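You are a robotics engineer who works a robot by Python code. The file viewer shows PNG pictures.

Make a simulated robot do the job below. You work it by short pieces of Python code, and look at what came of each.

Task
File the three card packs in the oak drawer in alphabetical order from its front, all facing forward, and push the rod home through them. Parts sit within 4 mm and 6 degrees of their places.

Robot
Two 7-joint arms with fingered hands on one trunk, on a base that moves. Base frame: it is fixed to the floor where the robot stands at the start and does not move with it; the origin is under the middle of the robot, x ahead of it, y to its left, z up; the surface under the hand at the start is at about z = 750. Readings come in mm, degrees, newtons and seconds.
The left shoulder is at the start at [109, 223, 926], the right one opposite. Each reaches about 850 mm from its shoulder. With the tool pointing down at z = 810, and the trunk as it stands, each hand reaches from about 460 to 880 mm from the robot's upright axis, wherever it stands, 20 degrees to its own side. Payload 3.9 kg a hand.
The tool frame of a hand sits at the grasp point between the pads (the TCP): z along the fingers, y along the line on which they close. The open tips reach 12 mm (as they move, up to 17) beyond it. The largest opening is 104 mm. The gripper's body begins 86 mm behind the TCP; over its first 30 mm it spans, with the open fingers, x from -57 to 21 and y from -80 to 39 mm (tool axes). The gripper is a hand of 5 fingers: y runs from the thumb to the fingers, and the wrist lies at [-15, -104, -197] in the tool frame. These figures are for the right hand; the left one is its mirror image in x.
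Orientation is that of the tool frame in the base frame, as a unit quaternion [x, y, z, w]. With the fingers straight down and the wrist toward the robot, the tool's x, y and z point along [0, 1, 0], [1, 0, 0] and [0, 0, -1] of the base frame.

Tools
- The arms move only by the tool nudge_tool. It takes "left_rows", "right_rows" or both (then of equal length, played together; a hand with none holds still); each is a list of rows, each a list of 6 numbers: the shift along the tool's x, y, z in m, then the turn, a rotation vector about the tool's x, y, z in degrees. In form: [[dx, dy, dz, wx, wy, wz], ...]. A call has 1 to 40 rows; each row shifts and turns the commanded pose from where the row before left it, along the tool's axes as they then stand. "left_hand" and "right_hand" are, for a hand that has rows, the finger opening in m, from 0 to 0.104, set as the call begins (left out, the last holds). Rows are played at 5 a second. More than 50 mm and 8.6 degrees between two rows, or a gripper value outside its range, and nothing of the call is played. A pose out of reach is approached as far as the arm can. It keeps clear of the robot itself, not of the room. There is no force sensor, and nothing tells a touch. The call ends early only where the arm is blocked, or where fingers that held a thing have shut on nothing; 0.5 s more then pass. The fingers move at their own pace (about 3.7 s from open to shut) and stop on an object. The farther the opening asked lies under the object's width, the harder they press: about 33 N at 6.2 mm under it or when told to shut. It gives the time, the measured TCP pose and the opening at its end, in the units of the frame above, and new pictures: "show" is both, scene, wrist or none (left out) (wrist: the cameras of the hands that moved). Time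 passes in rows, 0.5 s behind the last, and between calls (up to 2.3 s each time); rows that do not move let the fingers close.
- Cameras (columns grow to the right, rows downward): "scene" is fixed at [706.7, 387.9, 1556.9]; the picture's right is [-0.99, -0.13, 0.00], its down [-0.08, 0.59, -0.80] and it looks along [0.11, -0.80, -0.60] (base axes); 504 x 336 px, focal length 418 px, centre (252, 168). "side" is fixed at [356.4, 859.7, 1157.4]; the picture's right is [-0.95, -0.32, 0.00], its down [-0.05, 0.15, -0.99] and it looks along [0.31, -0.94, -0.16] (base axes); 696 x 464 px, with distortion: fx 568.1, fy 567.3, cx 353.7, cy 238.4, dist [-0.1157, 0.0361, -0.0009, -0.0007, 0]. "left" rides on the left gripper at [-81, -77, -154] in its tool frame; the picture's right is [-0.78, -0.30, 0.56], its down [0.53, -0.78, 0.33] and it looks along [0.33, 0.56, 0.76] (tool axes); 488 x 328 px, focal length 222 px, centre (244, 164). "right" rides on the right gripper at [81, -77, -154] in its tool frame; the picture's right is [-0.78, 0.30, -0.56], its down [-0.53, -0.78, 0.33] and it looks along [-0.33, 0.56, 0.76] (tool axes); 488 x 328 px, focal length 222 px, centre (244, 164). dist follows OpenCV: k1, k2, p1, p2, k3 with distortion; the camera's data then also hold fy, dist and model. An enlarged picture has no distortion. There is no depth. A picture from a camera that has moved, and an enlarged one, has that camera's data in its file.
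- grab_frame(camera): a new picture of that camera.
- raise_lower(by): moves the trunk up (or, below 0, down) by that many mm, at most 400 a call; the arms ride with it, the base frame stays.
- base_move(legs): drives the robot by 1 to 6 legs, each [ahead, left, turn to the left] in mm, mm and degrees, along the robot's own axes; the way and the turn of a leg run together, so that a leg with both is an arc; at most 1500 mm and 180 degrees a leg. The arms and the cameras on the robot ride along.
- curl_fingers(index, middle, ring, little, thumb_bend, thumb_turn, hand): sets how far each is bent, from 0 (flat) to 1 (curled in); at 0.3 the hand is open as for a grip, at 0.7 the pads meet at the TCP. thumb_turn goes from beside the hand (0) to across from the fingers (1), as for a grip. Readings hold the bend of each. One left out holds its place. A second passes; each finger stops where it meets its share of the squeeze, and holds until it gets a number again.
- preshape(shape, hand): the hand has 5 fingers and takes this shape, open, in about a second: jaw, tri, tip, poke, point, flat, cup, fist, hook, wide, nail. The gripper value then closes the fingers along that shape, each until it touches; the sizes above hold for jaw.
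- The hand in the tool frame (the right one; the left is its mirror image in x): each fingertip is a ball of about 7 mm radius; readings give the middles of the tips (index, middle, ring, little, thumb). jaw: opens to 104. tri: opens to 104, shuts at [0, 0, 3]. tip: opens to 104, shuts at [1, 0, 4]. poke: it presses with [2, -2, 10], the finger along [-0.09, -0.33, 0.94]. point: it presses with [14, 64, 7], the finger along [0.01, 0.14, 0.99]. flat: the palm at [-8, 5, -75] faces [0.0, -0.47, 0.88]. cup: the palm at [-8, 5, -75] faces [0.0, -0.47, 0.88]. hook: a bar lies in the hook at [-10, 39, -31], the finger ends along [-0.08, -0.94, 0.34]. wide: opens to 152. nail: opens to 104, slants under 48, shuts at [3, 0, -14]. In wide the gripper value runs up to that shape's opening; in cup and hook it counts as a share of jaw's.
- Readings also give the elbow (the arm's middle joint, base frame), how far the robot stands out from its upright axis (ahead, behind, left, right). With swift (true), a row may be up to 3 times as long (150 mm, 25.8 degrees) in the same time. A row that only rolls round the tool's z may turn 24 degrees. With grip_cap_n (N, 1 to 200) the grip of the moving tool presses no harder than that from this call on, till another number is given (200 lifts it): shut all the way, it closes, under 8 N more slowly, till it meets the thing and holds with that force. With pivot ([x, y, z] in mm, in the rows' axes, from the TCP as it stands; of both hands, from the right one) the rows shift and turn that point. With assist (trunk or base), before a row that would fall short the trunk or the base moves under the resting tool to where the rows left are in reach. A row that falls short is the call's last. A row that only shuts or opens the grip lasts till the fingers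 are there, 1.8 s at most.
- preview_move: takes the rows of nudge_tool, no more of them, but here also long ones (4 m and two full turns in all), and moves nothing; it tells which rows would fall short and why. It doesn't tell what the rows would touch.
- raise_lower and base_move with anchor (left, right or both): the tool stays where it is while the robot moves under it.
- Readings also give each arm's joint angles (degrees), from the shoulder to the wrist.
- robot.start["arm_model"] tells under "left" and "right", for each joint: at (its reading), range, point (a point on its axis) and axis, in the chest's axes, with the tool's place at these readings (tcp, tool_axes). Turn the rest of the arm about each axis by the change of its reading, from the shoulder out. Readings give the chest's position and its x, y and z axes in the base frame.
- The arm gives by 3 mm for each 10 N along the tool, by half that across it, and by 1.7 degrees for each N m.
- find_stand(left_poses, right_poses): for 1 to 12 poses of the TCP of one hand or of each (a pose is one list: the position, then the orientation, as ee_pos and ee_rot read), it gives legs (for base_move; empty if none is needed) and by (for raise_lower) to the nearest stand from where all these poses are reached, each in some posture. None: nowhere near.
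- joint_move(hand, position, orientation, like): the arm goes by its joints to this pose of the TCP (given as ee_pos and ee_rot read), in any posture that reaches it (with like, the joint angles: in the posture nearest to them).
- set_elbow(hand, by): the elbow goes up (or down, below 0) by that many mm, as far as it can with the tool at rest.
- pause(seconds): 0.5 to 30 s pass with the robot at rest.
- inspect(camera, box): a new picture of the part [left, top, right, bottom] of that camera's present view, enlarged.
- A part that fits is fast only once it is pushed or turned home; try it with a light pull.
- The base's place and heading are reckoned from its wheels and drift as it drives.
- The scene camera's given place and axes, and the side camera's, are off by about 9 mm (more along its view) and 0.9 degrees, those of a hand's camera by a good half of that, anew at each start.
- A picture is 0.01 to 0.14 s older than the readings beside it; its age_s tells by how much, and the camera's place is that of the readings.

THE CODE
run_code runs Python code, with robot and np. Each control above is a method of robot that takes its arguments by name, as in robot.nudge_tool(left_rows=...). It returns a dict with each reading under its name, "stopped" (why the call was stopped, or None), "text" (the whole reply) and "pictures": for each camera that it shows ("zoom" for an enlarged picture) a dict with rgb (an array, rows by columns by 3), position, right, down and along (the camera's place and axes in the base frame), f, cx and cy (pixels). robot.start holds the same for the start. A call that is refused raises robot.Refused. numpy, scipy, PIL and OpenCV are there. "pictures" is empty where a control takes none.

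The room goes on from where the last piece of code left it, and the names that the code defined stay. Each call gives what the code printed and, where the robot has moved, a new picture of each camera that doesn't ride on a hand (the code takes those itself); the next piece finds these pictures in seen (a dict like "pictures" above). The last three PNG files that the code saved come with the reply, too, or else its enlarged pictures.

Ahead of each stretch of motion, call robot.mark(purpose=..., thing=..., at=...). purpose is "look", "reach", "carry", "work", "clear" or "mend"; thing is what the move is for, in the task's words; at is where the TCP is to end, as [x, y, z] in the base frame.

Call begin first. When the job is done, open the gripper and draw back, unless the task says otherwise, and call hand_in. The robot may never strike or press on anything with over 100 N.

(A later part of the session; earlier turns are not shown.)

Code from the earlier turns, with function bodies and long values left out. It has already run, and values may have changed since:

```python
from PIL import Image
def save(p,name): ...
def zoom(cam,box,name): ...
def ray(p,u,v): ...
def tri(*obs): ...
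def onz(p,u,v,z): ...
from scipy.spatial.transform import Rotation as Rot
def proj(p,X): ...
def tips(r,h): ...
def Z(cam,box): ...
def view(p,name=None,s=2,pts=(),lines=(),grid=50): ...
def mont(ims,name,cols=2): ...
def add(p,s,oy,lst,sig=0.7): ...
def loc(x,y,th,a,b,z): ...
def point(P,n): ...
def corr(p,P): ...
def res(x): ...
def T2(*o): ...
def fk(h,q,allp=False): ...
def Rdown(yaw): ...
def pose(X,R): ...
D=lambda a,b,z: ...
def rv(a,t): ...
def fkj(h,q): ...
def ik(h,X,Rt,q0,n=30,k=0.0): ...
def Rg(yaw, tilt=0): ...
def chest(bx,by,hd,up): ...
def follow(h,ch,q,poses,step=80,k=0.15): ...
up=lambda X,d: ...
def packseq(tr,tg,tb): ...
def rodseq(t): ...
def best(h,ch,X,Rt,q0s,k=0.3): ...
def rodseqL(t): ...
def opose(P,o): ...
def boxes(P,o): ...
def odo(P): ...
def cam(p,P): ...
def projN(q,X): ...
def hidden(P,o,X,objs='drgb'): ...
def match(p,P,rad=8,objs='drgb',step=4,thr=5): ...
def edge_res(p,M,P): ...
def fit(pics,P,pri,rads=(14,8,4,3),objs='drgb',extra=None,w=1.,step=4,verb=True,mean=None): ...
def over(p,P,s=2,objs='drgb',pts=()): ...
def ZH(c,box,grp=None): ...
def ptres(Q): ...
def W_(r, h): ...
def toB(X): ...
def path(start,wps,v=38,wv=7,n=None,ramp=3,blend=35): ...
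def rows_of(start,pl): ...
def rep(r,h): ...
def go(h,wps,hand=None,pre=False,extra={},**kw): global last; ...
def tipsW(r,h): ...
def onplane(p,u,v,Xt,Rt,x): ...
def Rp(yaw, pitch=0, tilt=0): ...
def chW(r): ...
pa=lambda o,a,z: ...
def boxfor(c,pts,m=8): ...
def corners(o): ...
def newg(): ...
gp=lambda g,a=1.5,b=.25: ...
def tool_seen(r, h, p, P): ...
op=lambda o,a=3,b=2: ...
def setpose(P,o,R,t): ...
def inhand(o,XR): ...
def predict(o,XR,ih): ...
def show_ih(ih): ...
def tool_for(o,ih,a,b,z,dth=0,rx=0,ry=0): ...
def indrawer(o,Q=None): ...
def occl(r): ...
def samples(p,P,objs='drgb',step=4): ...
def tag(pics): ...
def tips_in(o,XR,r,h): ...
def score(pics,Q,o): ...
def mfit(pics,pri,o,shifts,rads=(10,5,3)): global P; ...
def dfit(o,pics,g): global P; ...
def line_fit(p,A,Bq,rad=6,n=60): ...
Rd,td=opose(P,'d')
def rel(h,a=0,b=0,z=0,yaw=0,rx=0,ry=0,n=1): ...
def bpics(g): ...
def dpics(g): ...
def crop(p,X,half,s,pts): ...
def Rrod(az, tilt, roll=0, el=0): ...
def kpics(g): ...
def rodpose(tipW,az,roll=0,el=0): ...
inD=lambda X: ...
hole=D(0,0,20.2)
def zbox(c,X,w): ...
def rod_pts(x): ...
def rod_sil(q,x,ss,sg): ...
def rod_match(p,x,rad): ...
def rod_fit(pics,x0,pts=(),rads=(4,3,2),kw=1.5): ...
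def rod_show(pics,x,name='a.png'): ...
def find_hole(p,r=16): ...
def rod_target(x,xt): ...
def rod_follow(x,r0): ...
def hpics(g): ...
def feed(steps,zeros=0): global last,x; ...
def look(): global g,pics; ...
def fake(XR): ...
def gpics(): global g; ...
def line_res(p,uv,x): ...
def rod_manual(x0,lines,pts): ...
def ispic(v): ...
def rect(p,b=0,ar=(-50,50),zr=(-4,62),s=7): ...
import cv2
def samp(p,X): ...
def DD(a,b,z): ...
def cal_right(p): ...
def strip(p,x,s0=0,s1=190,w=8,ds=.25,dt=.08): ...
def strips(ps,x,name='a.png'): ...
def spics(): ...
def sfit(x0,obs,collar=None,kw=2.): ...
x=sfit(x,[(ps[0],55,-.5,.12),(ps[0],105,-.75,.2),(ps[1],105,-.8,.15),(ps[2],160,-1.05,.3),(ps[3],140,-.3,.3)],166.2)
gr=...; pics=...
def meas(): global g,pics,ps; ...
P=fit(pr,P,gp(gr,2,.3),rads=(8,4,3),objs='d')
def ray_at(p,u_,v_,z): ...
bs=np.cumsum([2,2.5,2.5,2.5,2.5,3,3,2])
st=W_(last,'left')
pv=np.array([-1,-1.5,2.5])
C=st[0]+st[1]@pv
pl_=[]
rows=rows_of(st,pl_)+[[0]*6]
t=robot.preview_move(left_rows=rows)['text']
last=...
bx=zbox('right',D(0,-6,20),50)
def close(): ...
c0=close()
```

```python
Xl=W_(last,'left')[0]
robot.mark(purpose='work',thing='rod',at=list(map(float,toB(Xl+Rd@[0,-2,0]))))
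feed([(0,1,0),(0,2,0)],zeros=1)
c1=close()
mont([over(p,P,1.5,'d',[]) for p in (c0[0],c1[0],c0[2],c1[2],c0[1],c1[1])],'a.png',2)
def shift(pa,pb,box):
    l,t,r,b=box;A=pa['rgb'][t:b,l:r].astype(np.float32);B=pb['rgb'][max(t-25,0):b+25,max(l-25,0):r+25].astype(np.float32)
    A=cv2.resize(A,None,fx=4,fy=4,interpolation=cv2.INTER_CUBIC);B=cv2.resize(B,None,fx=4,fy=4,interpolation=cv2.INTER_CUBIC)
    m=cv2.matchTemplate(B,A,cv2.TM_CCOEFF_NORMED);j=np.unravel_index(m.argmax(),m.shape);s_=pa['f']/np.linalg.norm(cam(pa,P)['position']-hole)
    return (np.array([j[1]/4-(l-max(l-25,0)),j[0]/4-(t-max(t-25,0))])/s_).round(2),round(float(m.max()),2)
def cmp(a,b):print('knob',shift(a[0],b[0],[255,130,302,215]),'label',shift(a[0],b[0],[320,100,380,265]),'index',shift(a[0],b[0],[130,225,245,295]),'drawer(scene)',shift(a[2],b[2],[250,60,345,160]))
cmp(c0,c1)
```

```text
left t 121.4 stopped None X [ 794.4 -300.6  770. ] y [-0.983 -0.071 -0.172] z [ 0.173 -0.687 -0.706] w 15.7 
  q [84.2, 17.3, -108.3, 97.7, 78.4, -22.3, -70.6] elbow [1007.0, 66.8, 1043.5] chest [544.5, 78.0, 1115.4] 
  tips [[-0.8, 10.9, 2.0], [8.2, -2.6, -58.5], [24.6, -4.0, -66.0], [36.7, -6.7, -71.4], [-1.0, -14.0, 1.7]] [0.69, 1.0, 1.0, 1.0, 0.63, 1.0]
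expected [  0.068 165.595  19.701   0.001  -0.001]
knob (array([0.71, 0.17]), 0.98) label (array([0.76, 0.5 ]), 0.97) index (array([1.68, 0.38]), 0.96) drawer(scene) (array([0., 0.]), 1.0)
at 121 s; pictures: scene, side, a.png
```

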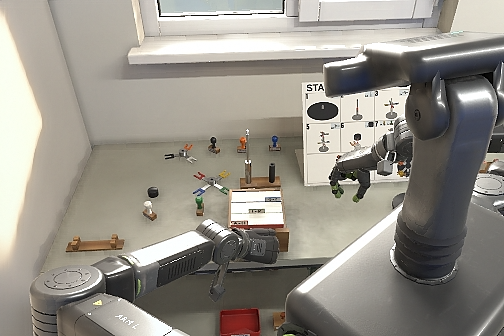

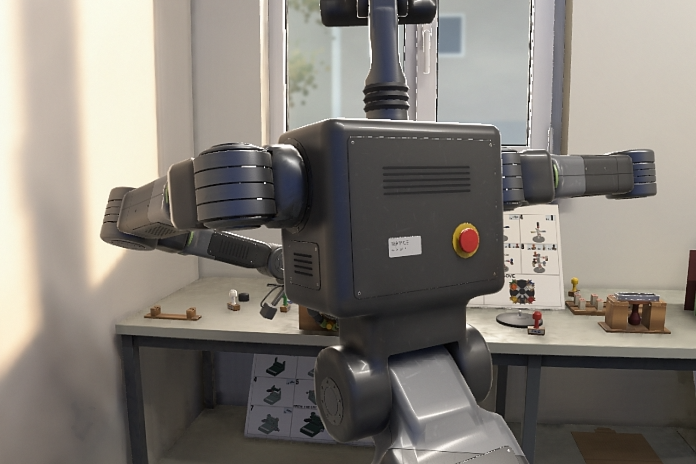

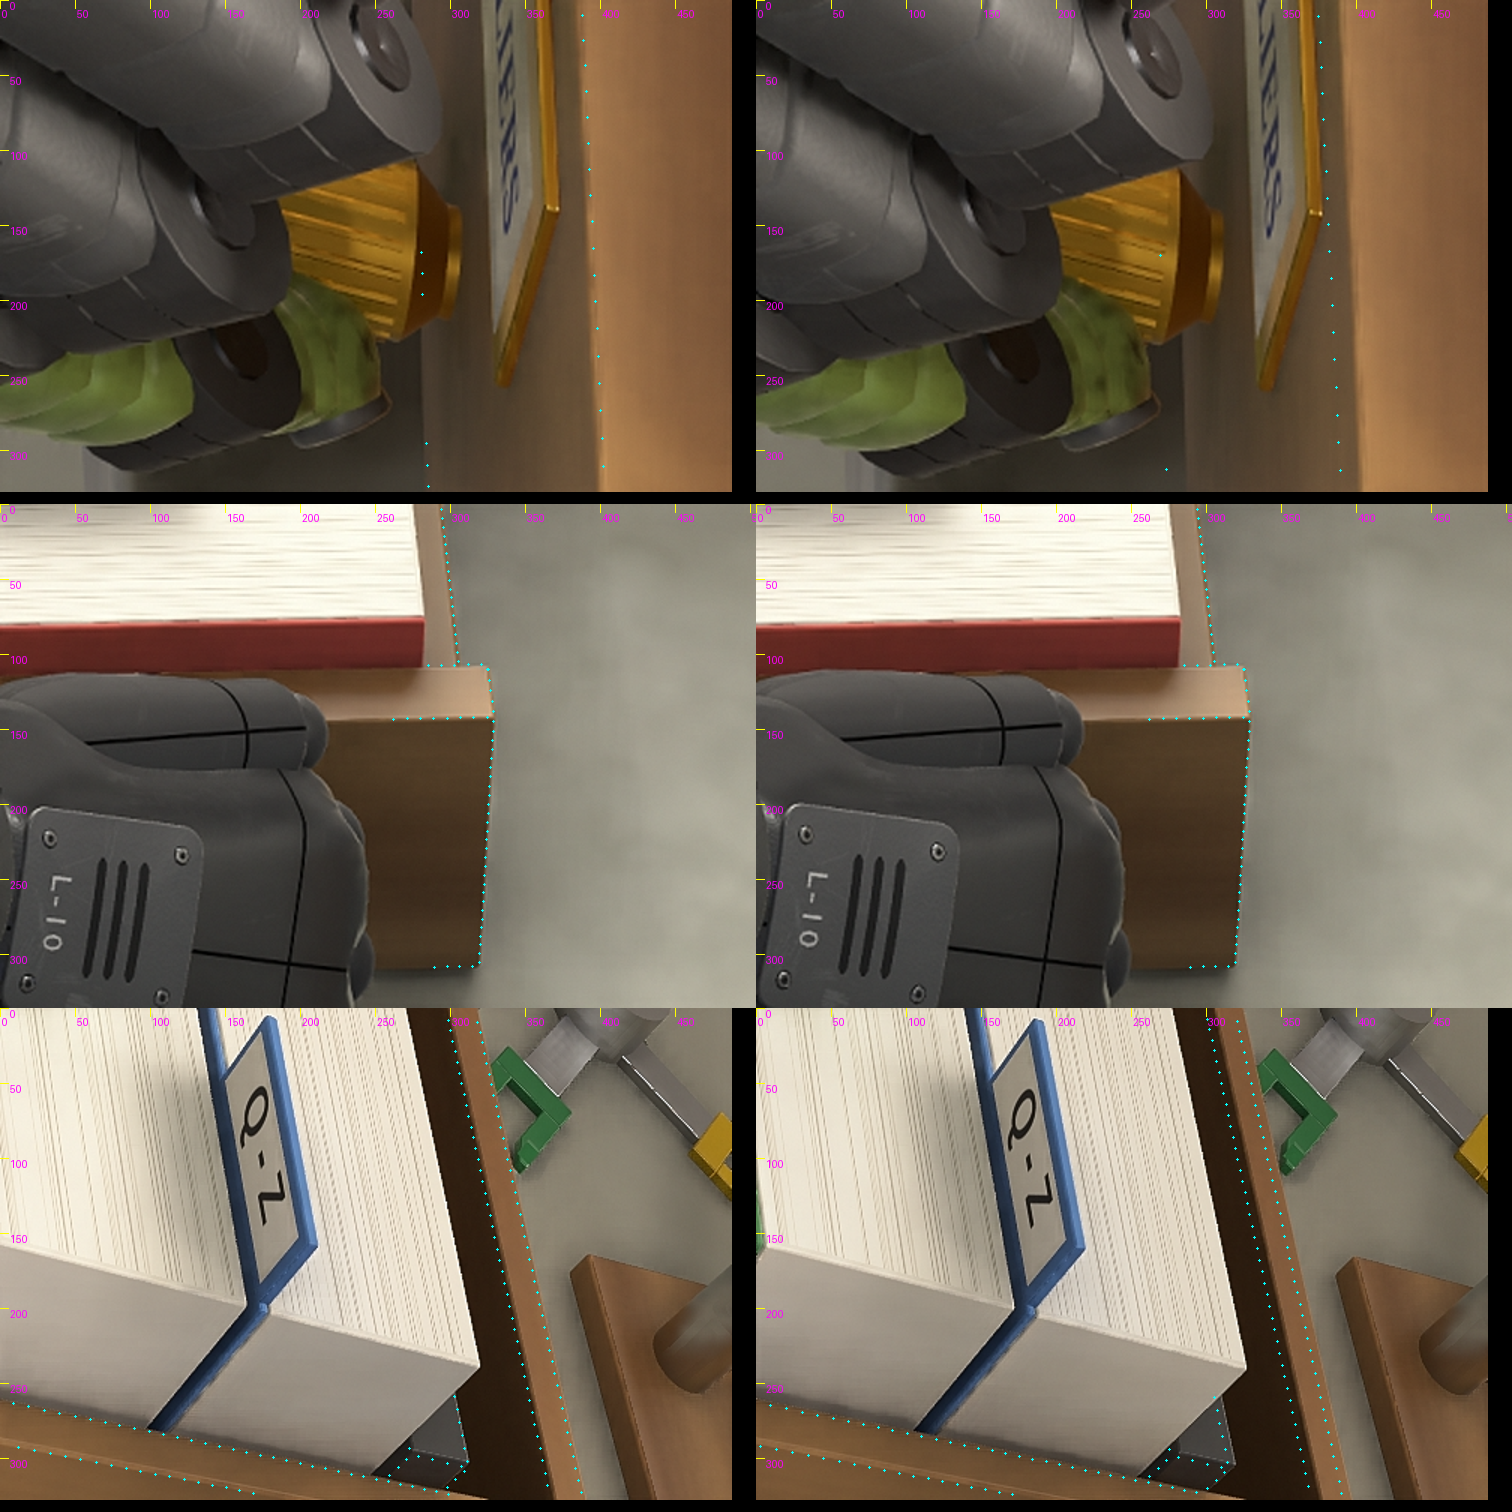

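```python
st=W_(last,'left');Xl,Rl=st
p0=[(Xl+Rd@[0,b,0],Rl) for b in(.6,1.3,2.1,3.2)]
end=Xl+Rd@[15,125,65]
rows=rows_of(st,p0+path(p0[-1],[(Xl+Rd@[0,45,8],Rl),(end,Rl)],v=28))
t=robot.preview_move(left_rows=rows)['text'];print(t)
if 'fall short' not in t:
    robot.mark(purpose='clear',thing='rod',at=list(map(float,toB(end))))
    last=robot.nudge_tool(left_rows=rows,left_hand=0.038);rep(last,'left');rep(last,'right')
    c2=close();cmp(c1,c2)
    fin=tag([Z('scene',[196,180,316,260]),Z('side',[280,290,396,367])])
    mont([over(c2[0],P,1.5,'',[]),over(c1[0],P,1.5,'',[]),over(fin[0],P,1.5,'drgb',[]),over(fin[1],P,1.07,'',[])],'a.png',2)
```

```text
every row is in reach
left fingertips at the last pose, as now bent (base frame): [[774.0, -182.0, 830.0], [776.0, -145.0, 882.0], [775.0, -152.0, 899.0], [775.0, -157.0, 911.0], [798.0, -180.0, 835.0]]
left t 125.4 stopped None X [ 792.4 -175.2  834.7] y [-0.983 -0.068 -0.171] z [ 0.17  -0.688 -0.705] w 38.3 
  q [87.5, 38.0, -105.5, 128.0, 62.1, -30.4, -54.0] elbow [1049.6, 172.9, 1072.4] chest [544.7, 77.8, 1115.9] 
  tips [[-0.1, 25.9, 3.5], [9.6, -3.9, -47.0], [25.5, -7.1, -55.5], [36.6, -7.8, -61.6], [-0.5, -27.5, 3.2]] [0.55, 0.93, 0.95, 0.96, 0.56, 1.0]
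right t 125.4 stopped None X [ 588.7 -398.7  884.5] y [ 0.907 -0.422  0.003] z [ 0.006  0.006 -1.   ] w 24.1 
  q [84.3, 100.2, -87.3, 138.4, 68.3, -49.1, 29.0] elbow [175.9, -330.0, 1123.4] chest [544.7, 77.8, 1115.9] 
  tips [[9.3, 19.8, 4.2], [-9.0, 19.9, 3.6], [-24.8, -6.9, -55.0], [-35.7, -8.5, -62.2], [-0.6, -21.4, 2.7]] [0.6, 0.6, 0.95, 0.96, 0.61, 1.0]
knob (array([-0.21, -2.05]), 0.92) label (array([-0.59, -0.54]), 0.89) index (array([ 4.19, -2.55]), 0.05) drawer(scene) (array([0., 0.]), 1.0)
at 125 s; pictures: scene, side, a.png
```

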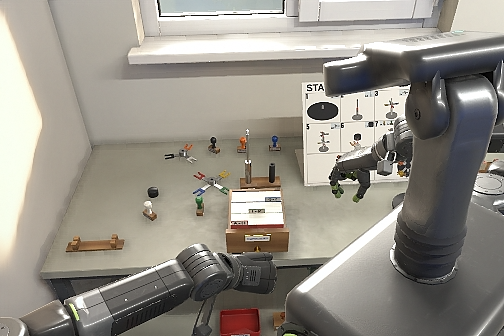

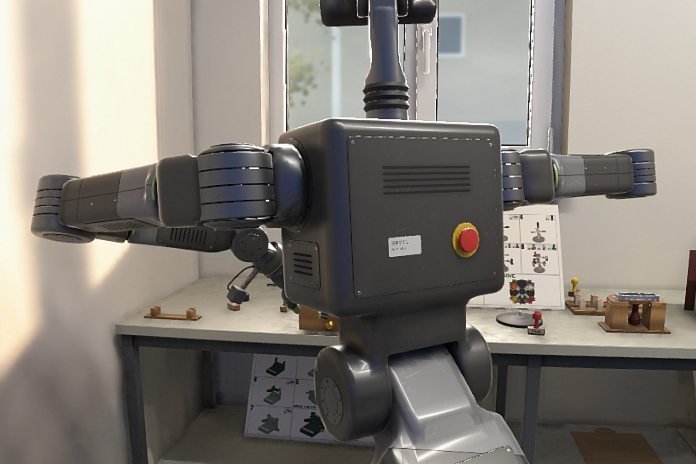

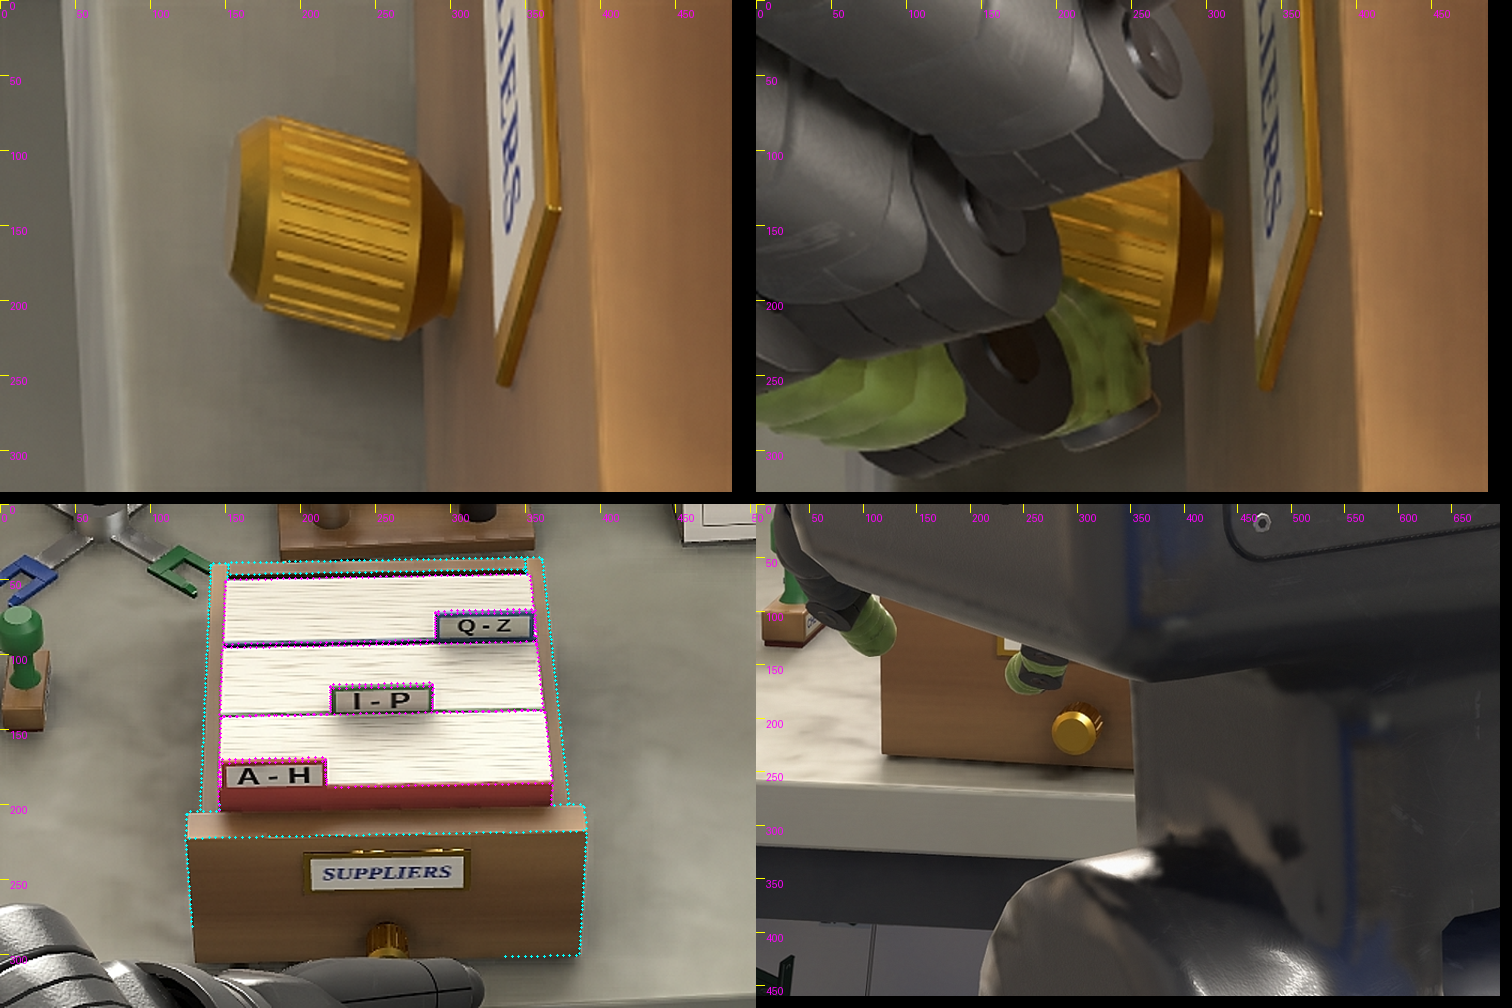

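```python
s0=robot.start['pictures'];n1=robot.grab_frame(camera='scene')['pictures']['scene'];n2=robot.grab_frame(camera='side')['pictures']['side']
ims=[Image.fromarray(p['rgb']).resize((756,504),Image.LANCZOS) for p in (s0['scene'],n1,s0['side'],n2)]
mont(ims,'a.png',2)
```

```text
at 125 s; pictures: a.png
```

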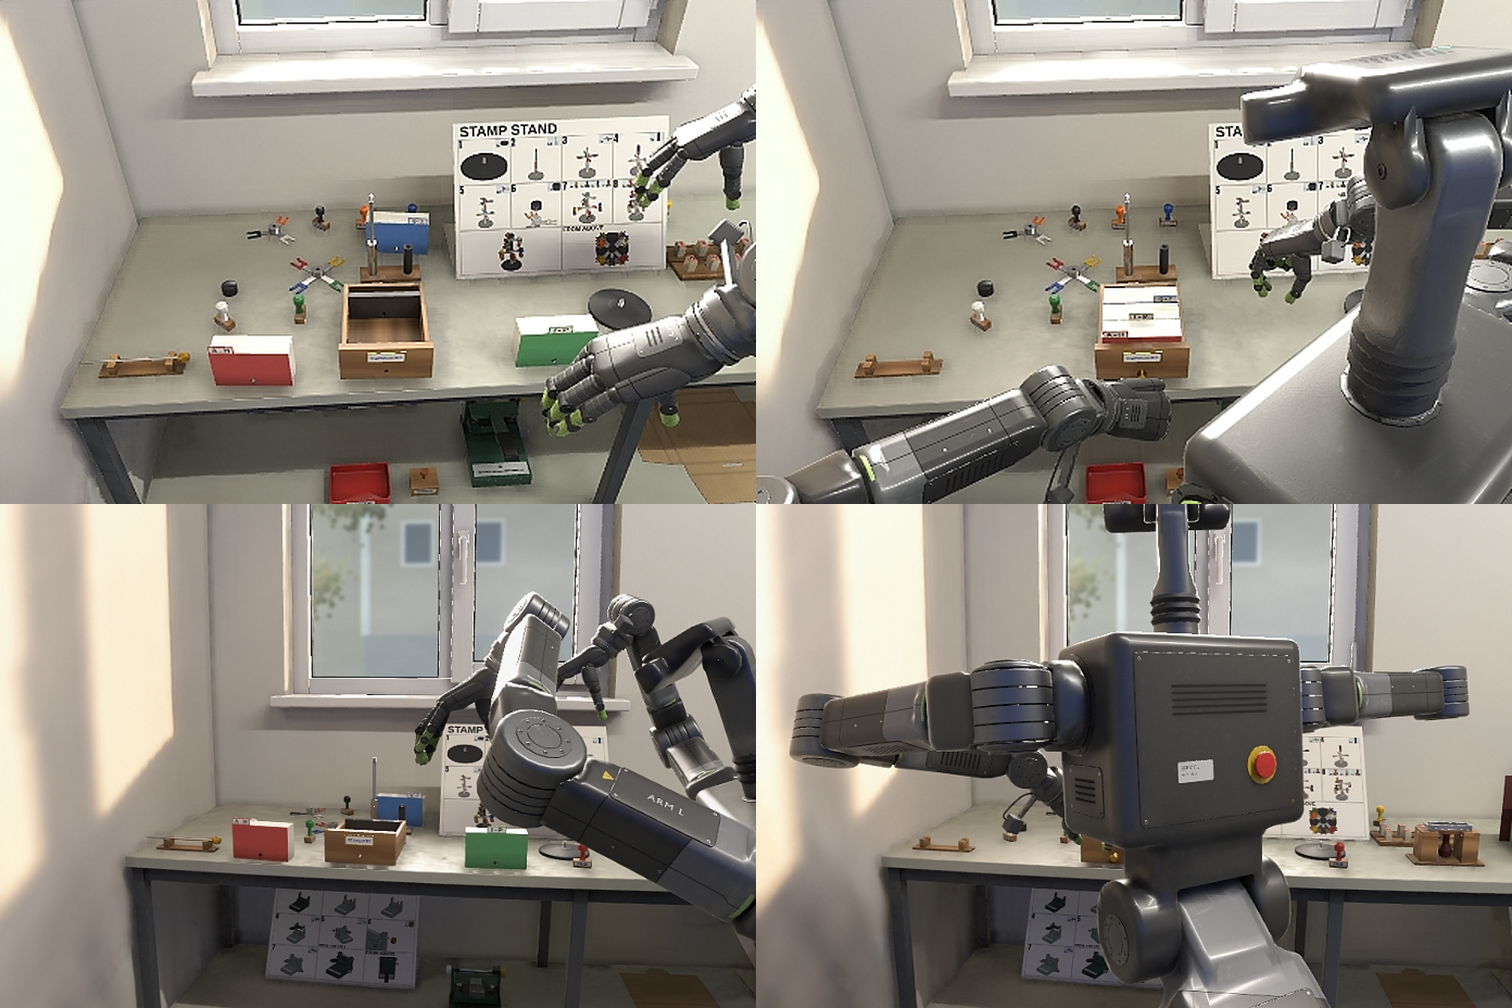

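Request:
hand_in()

```text
Handed in.
```

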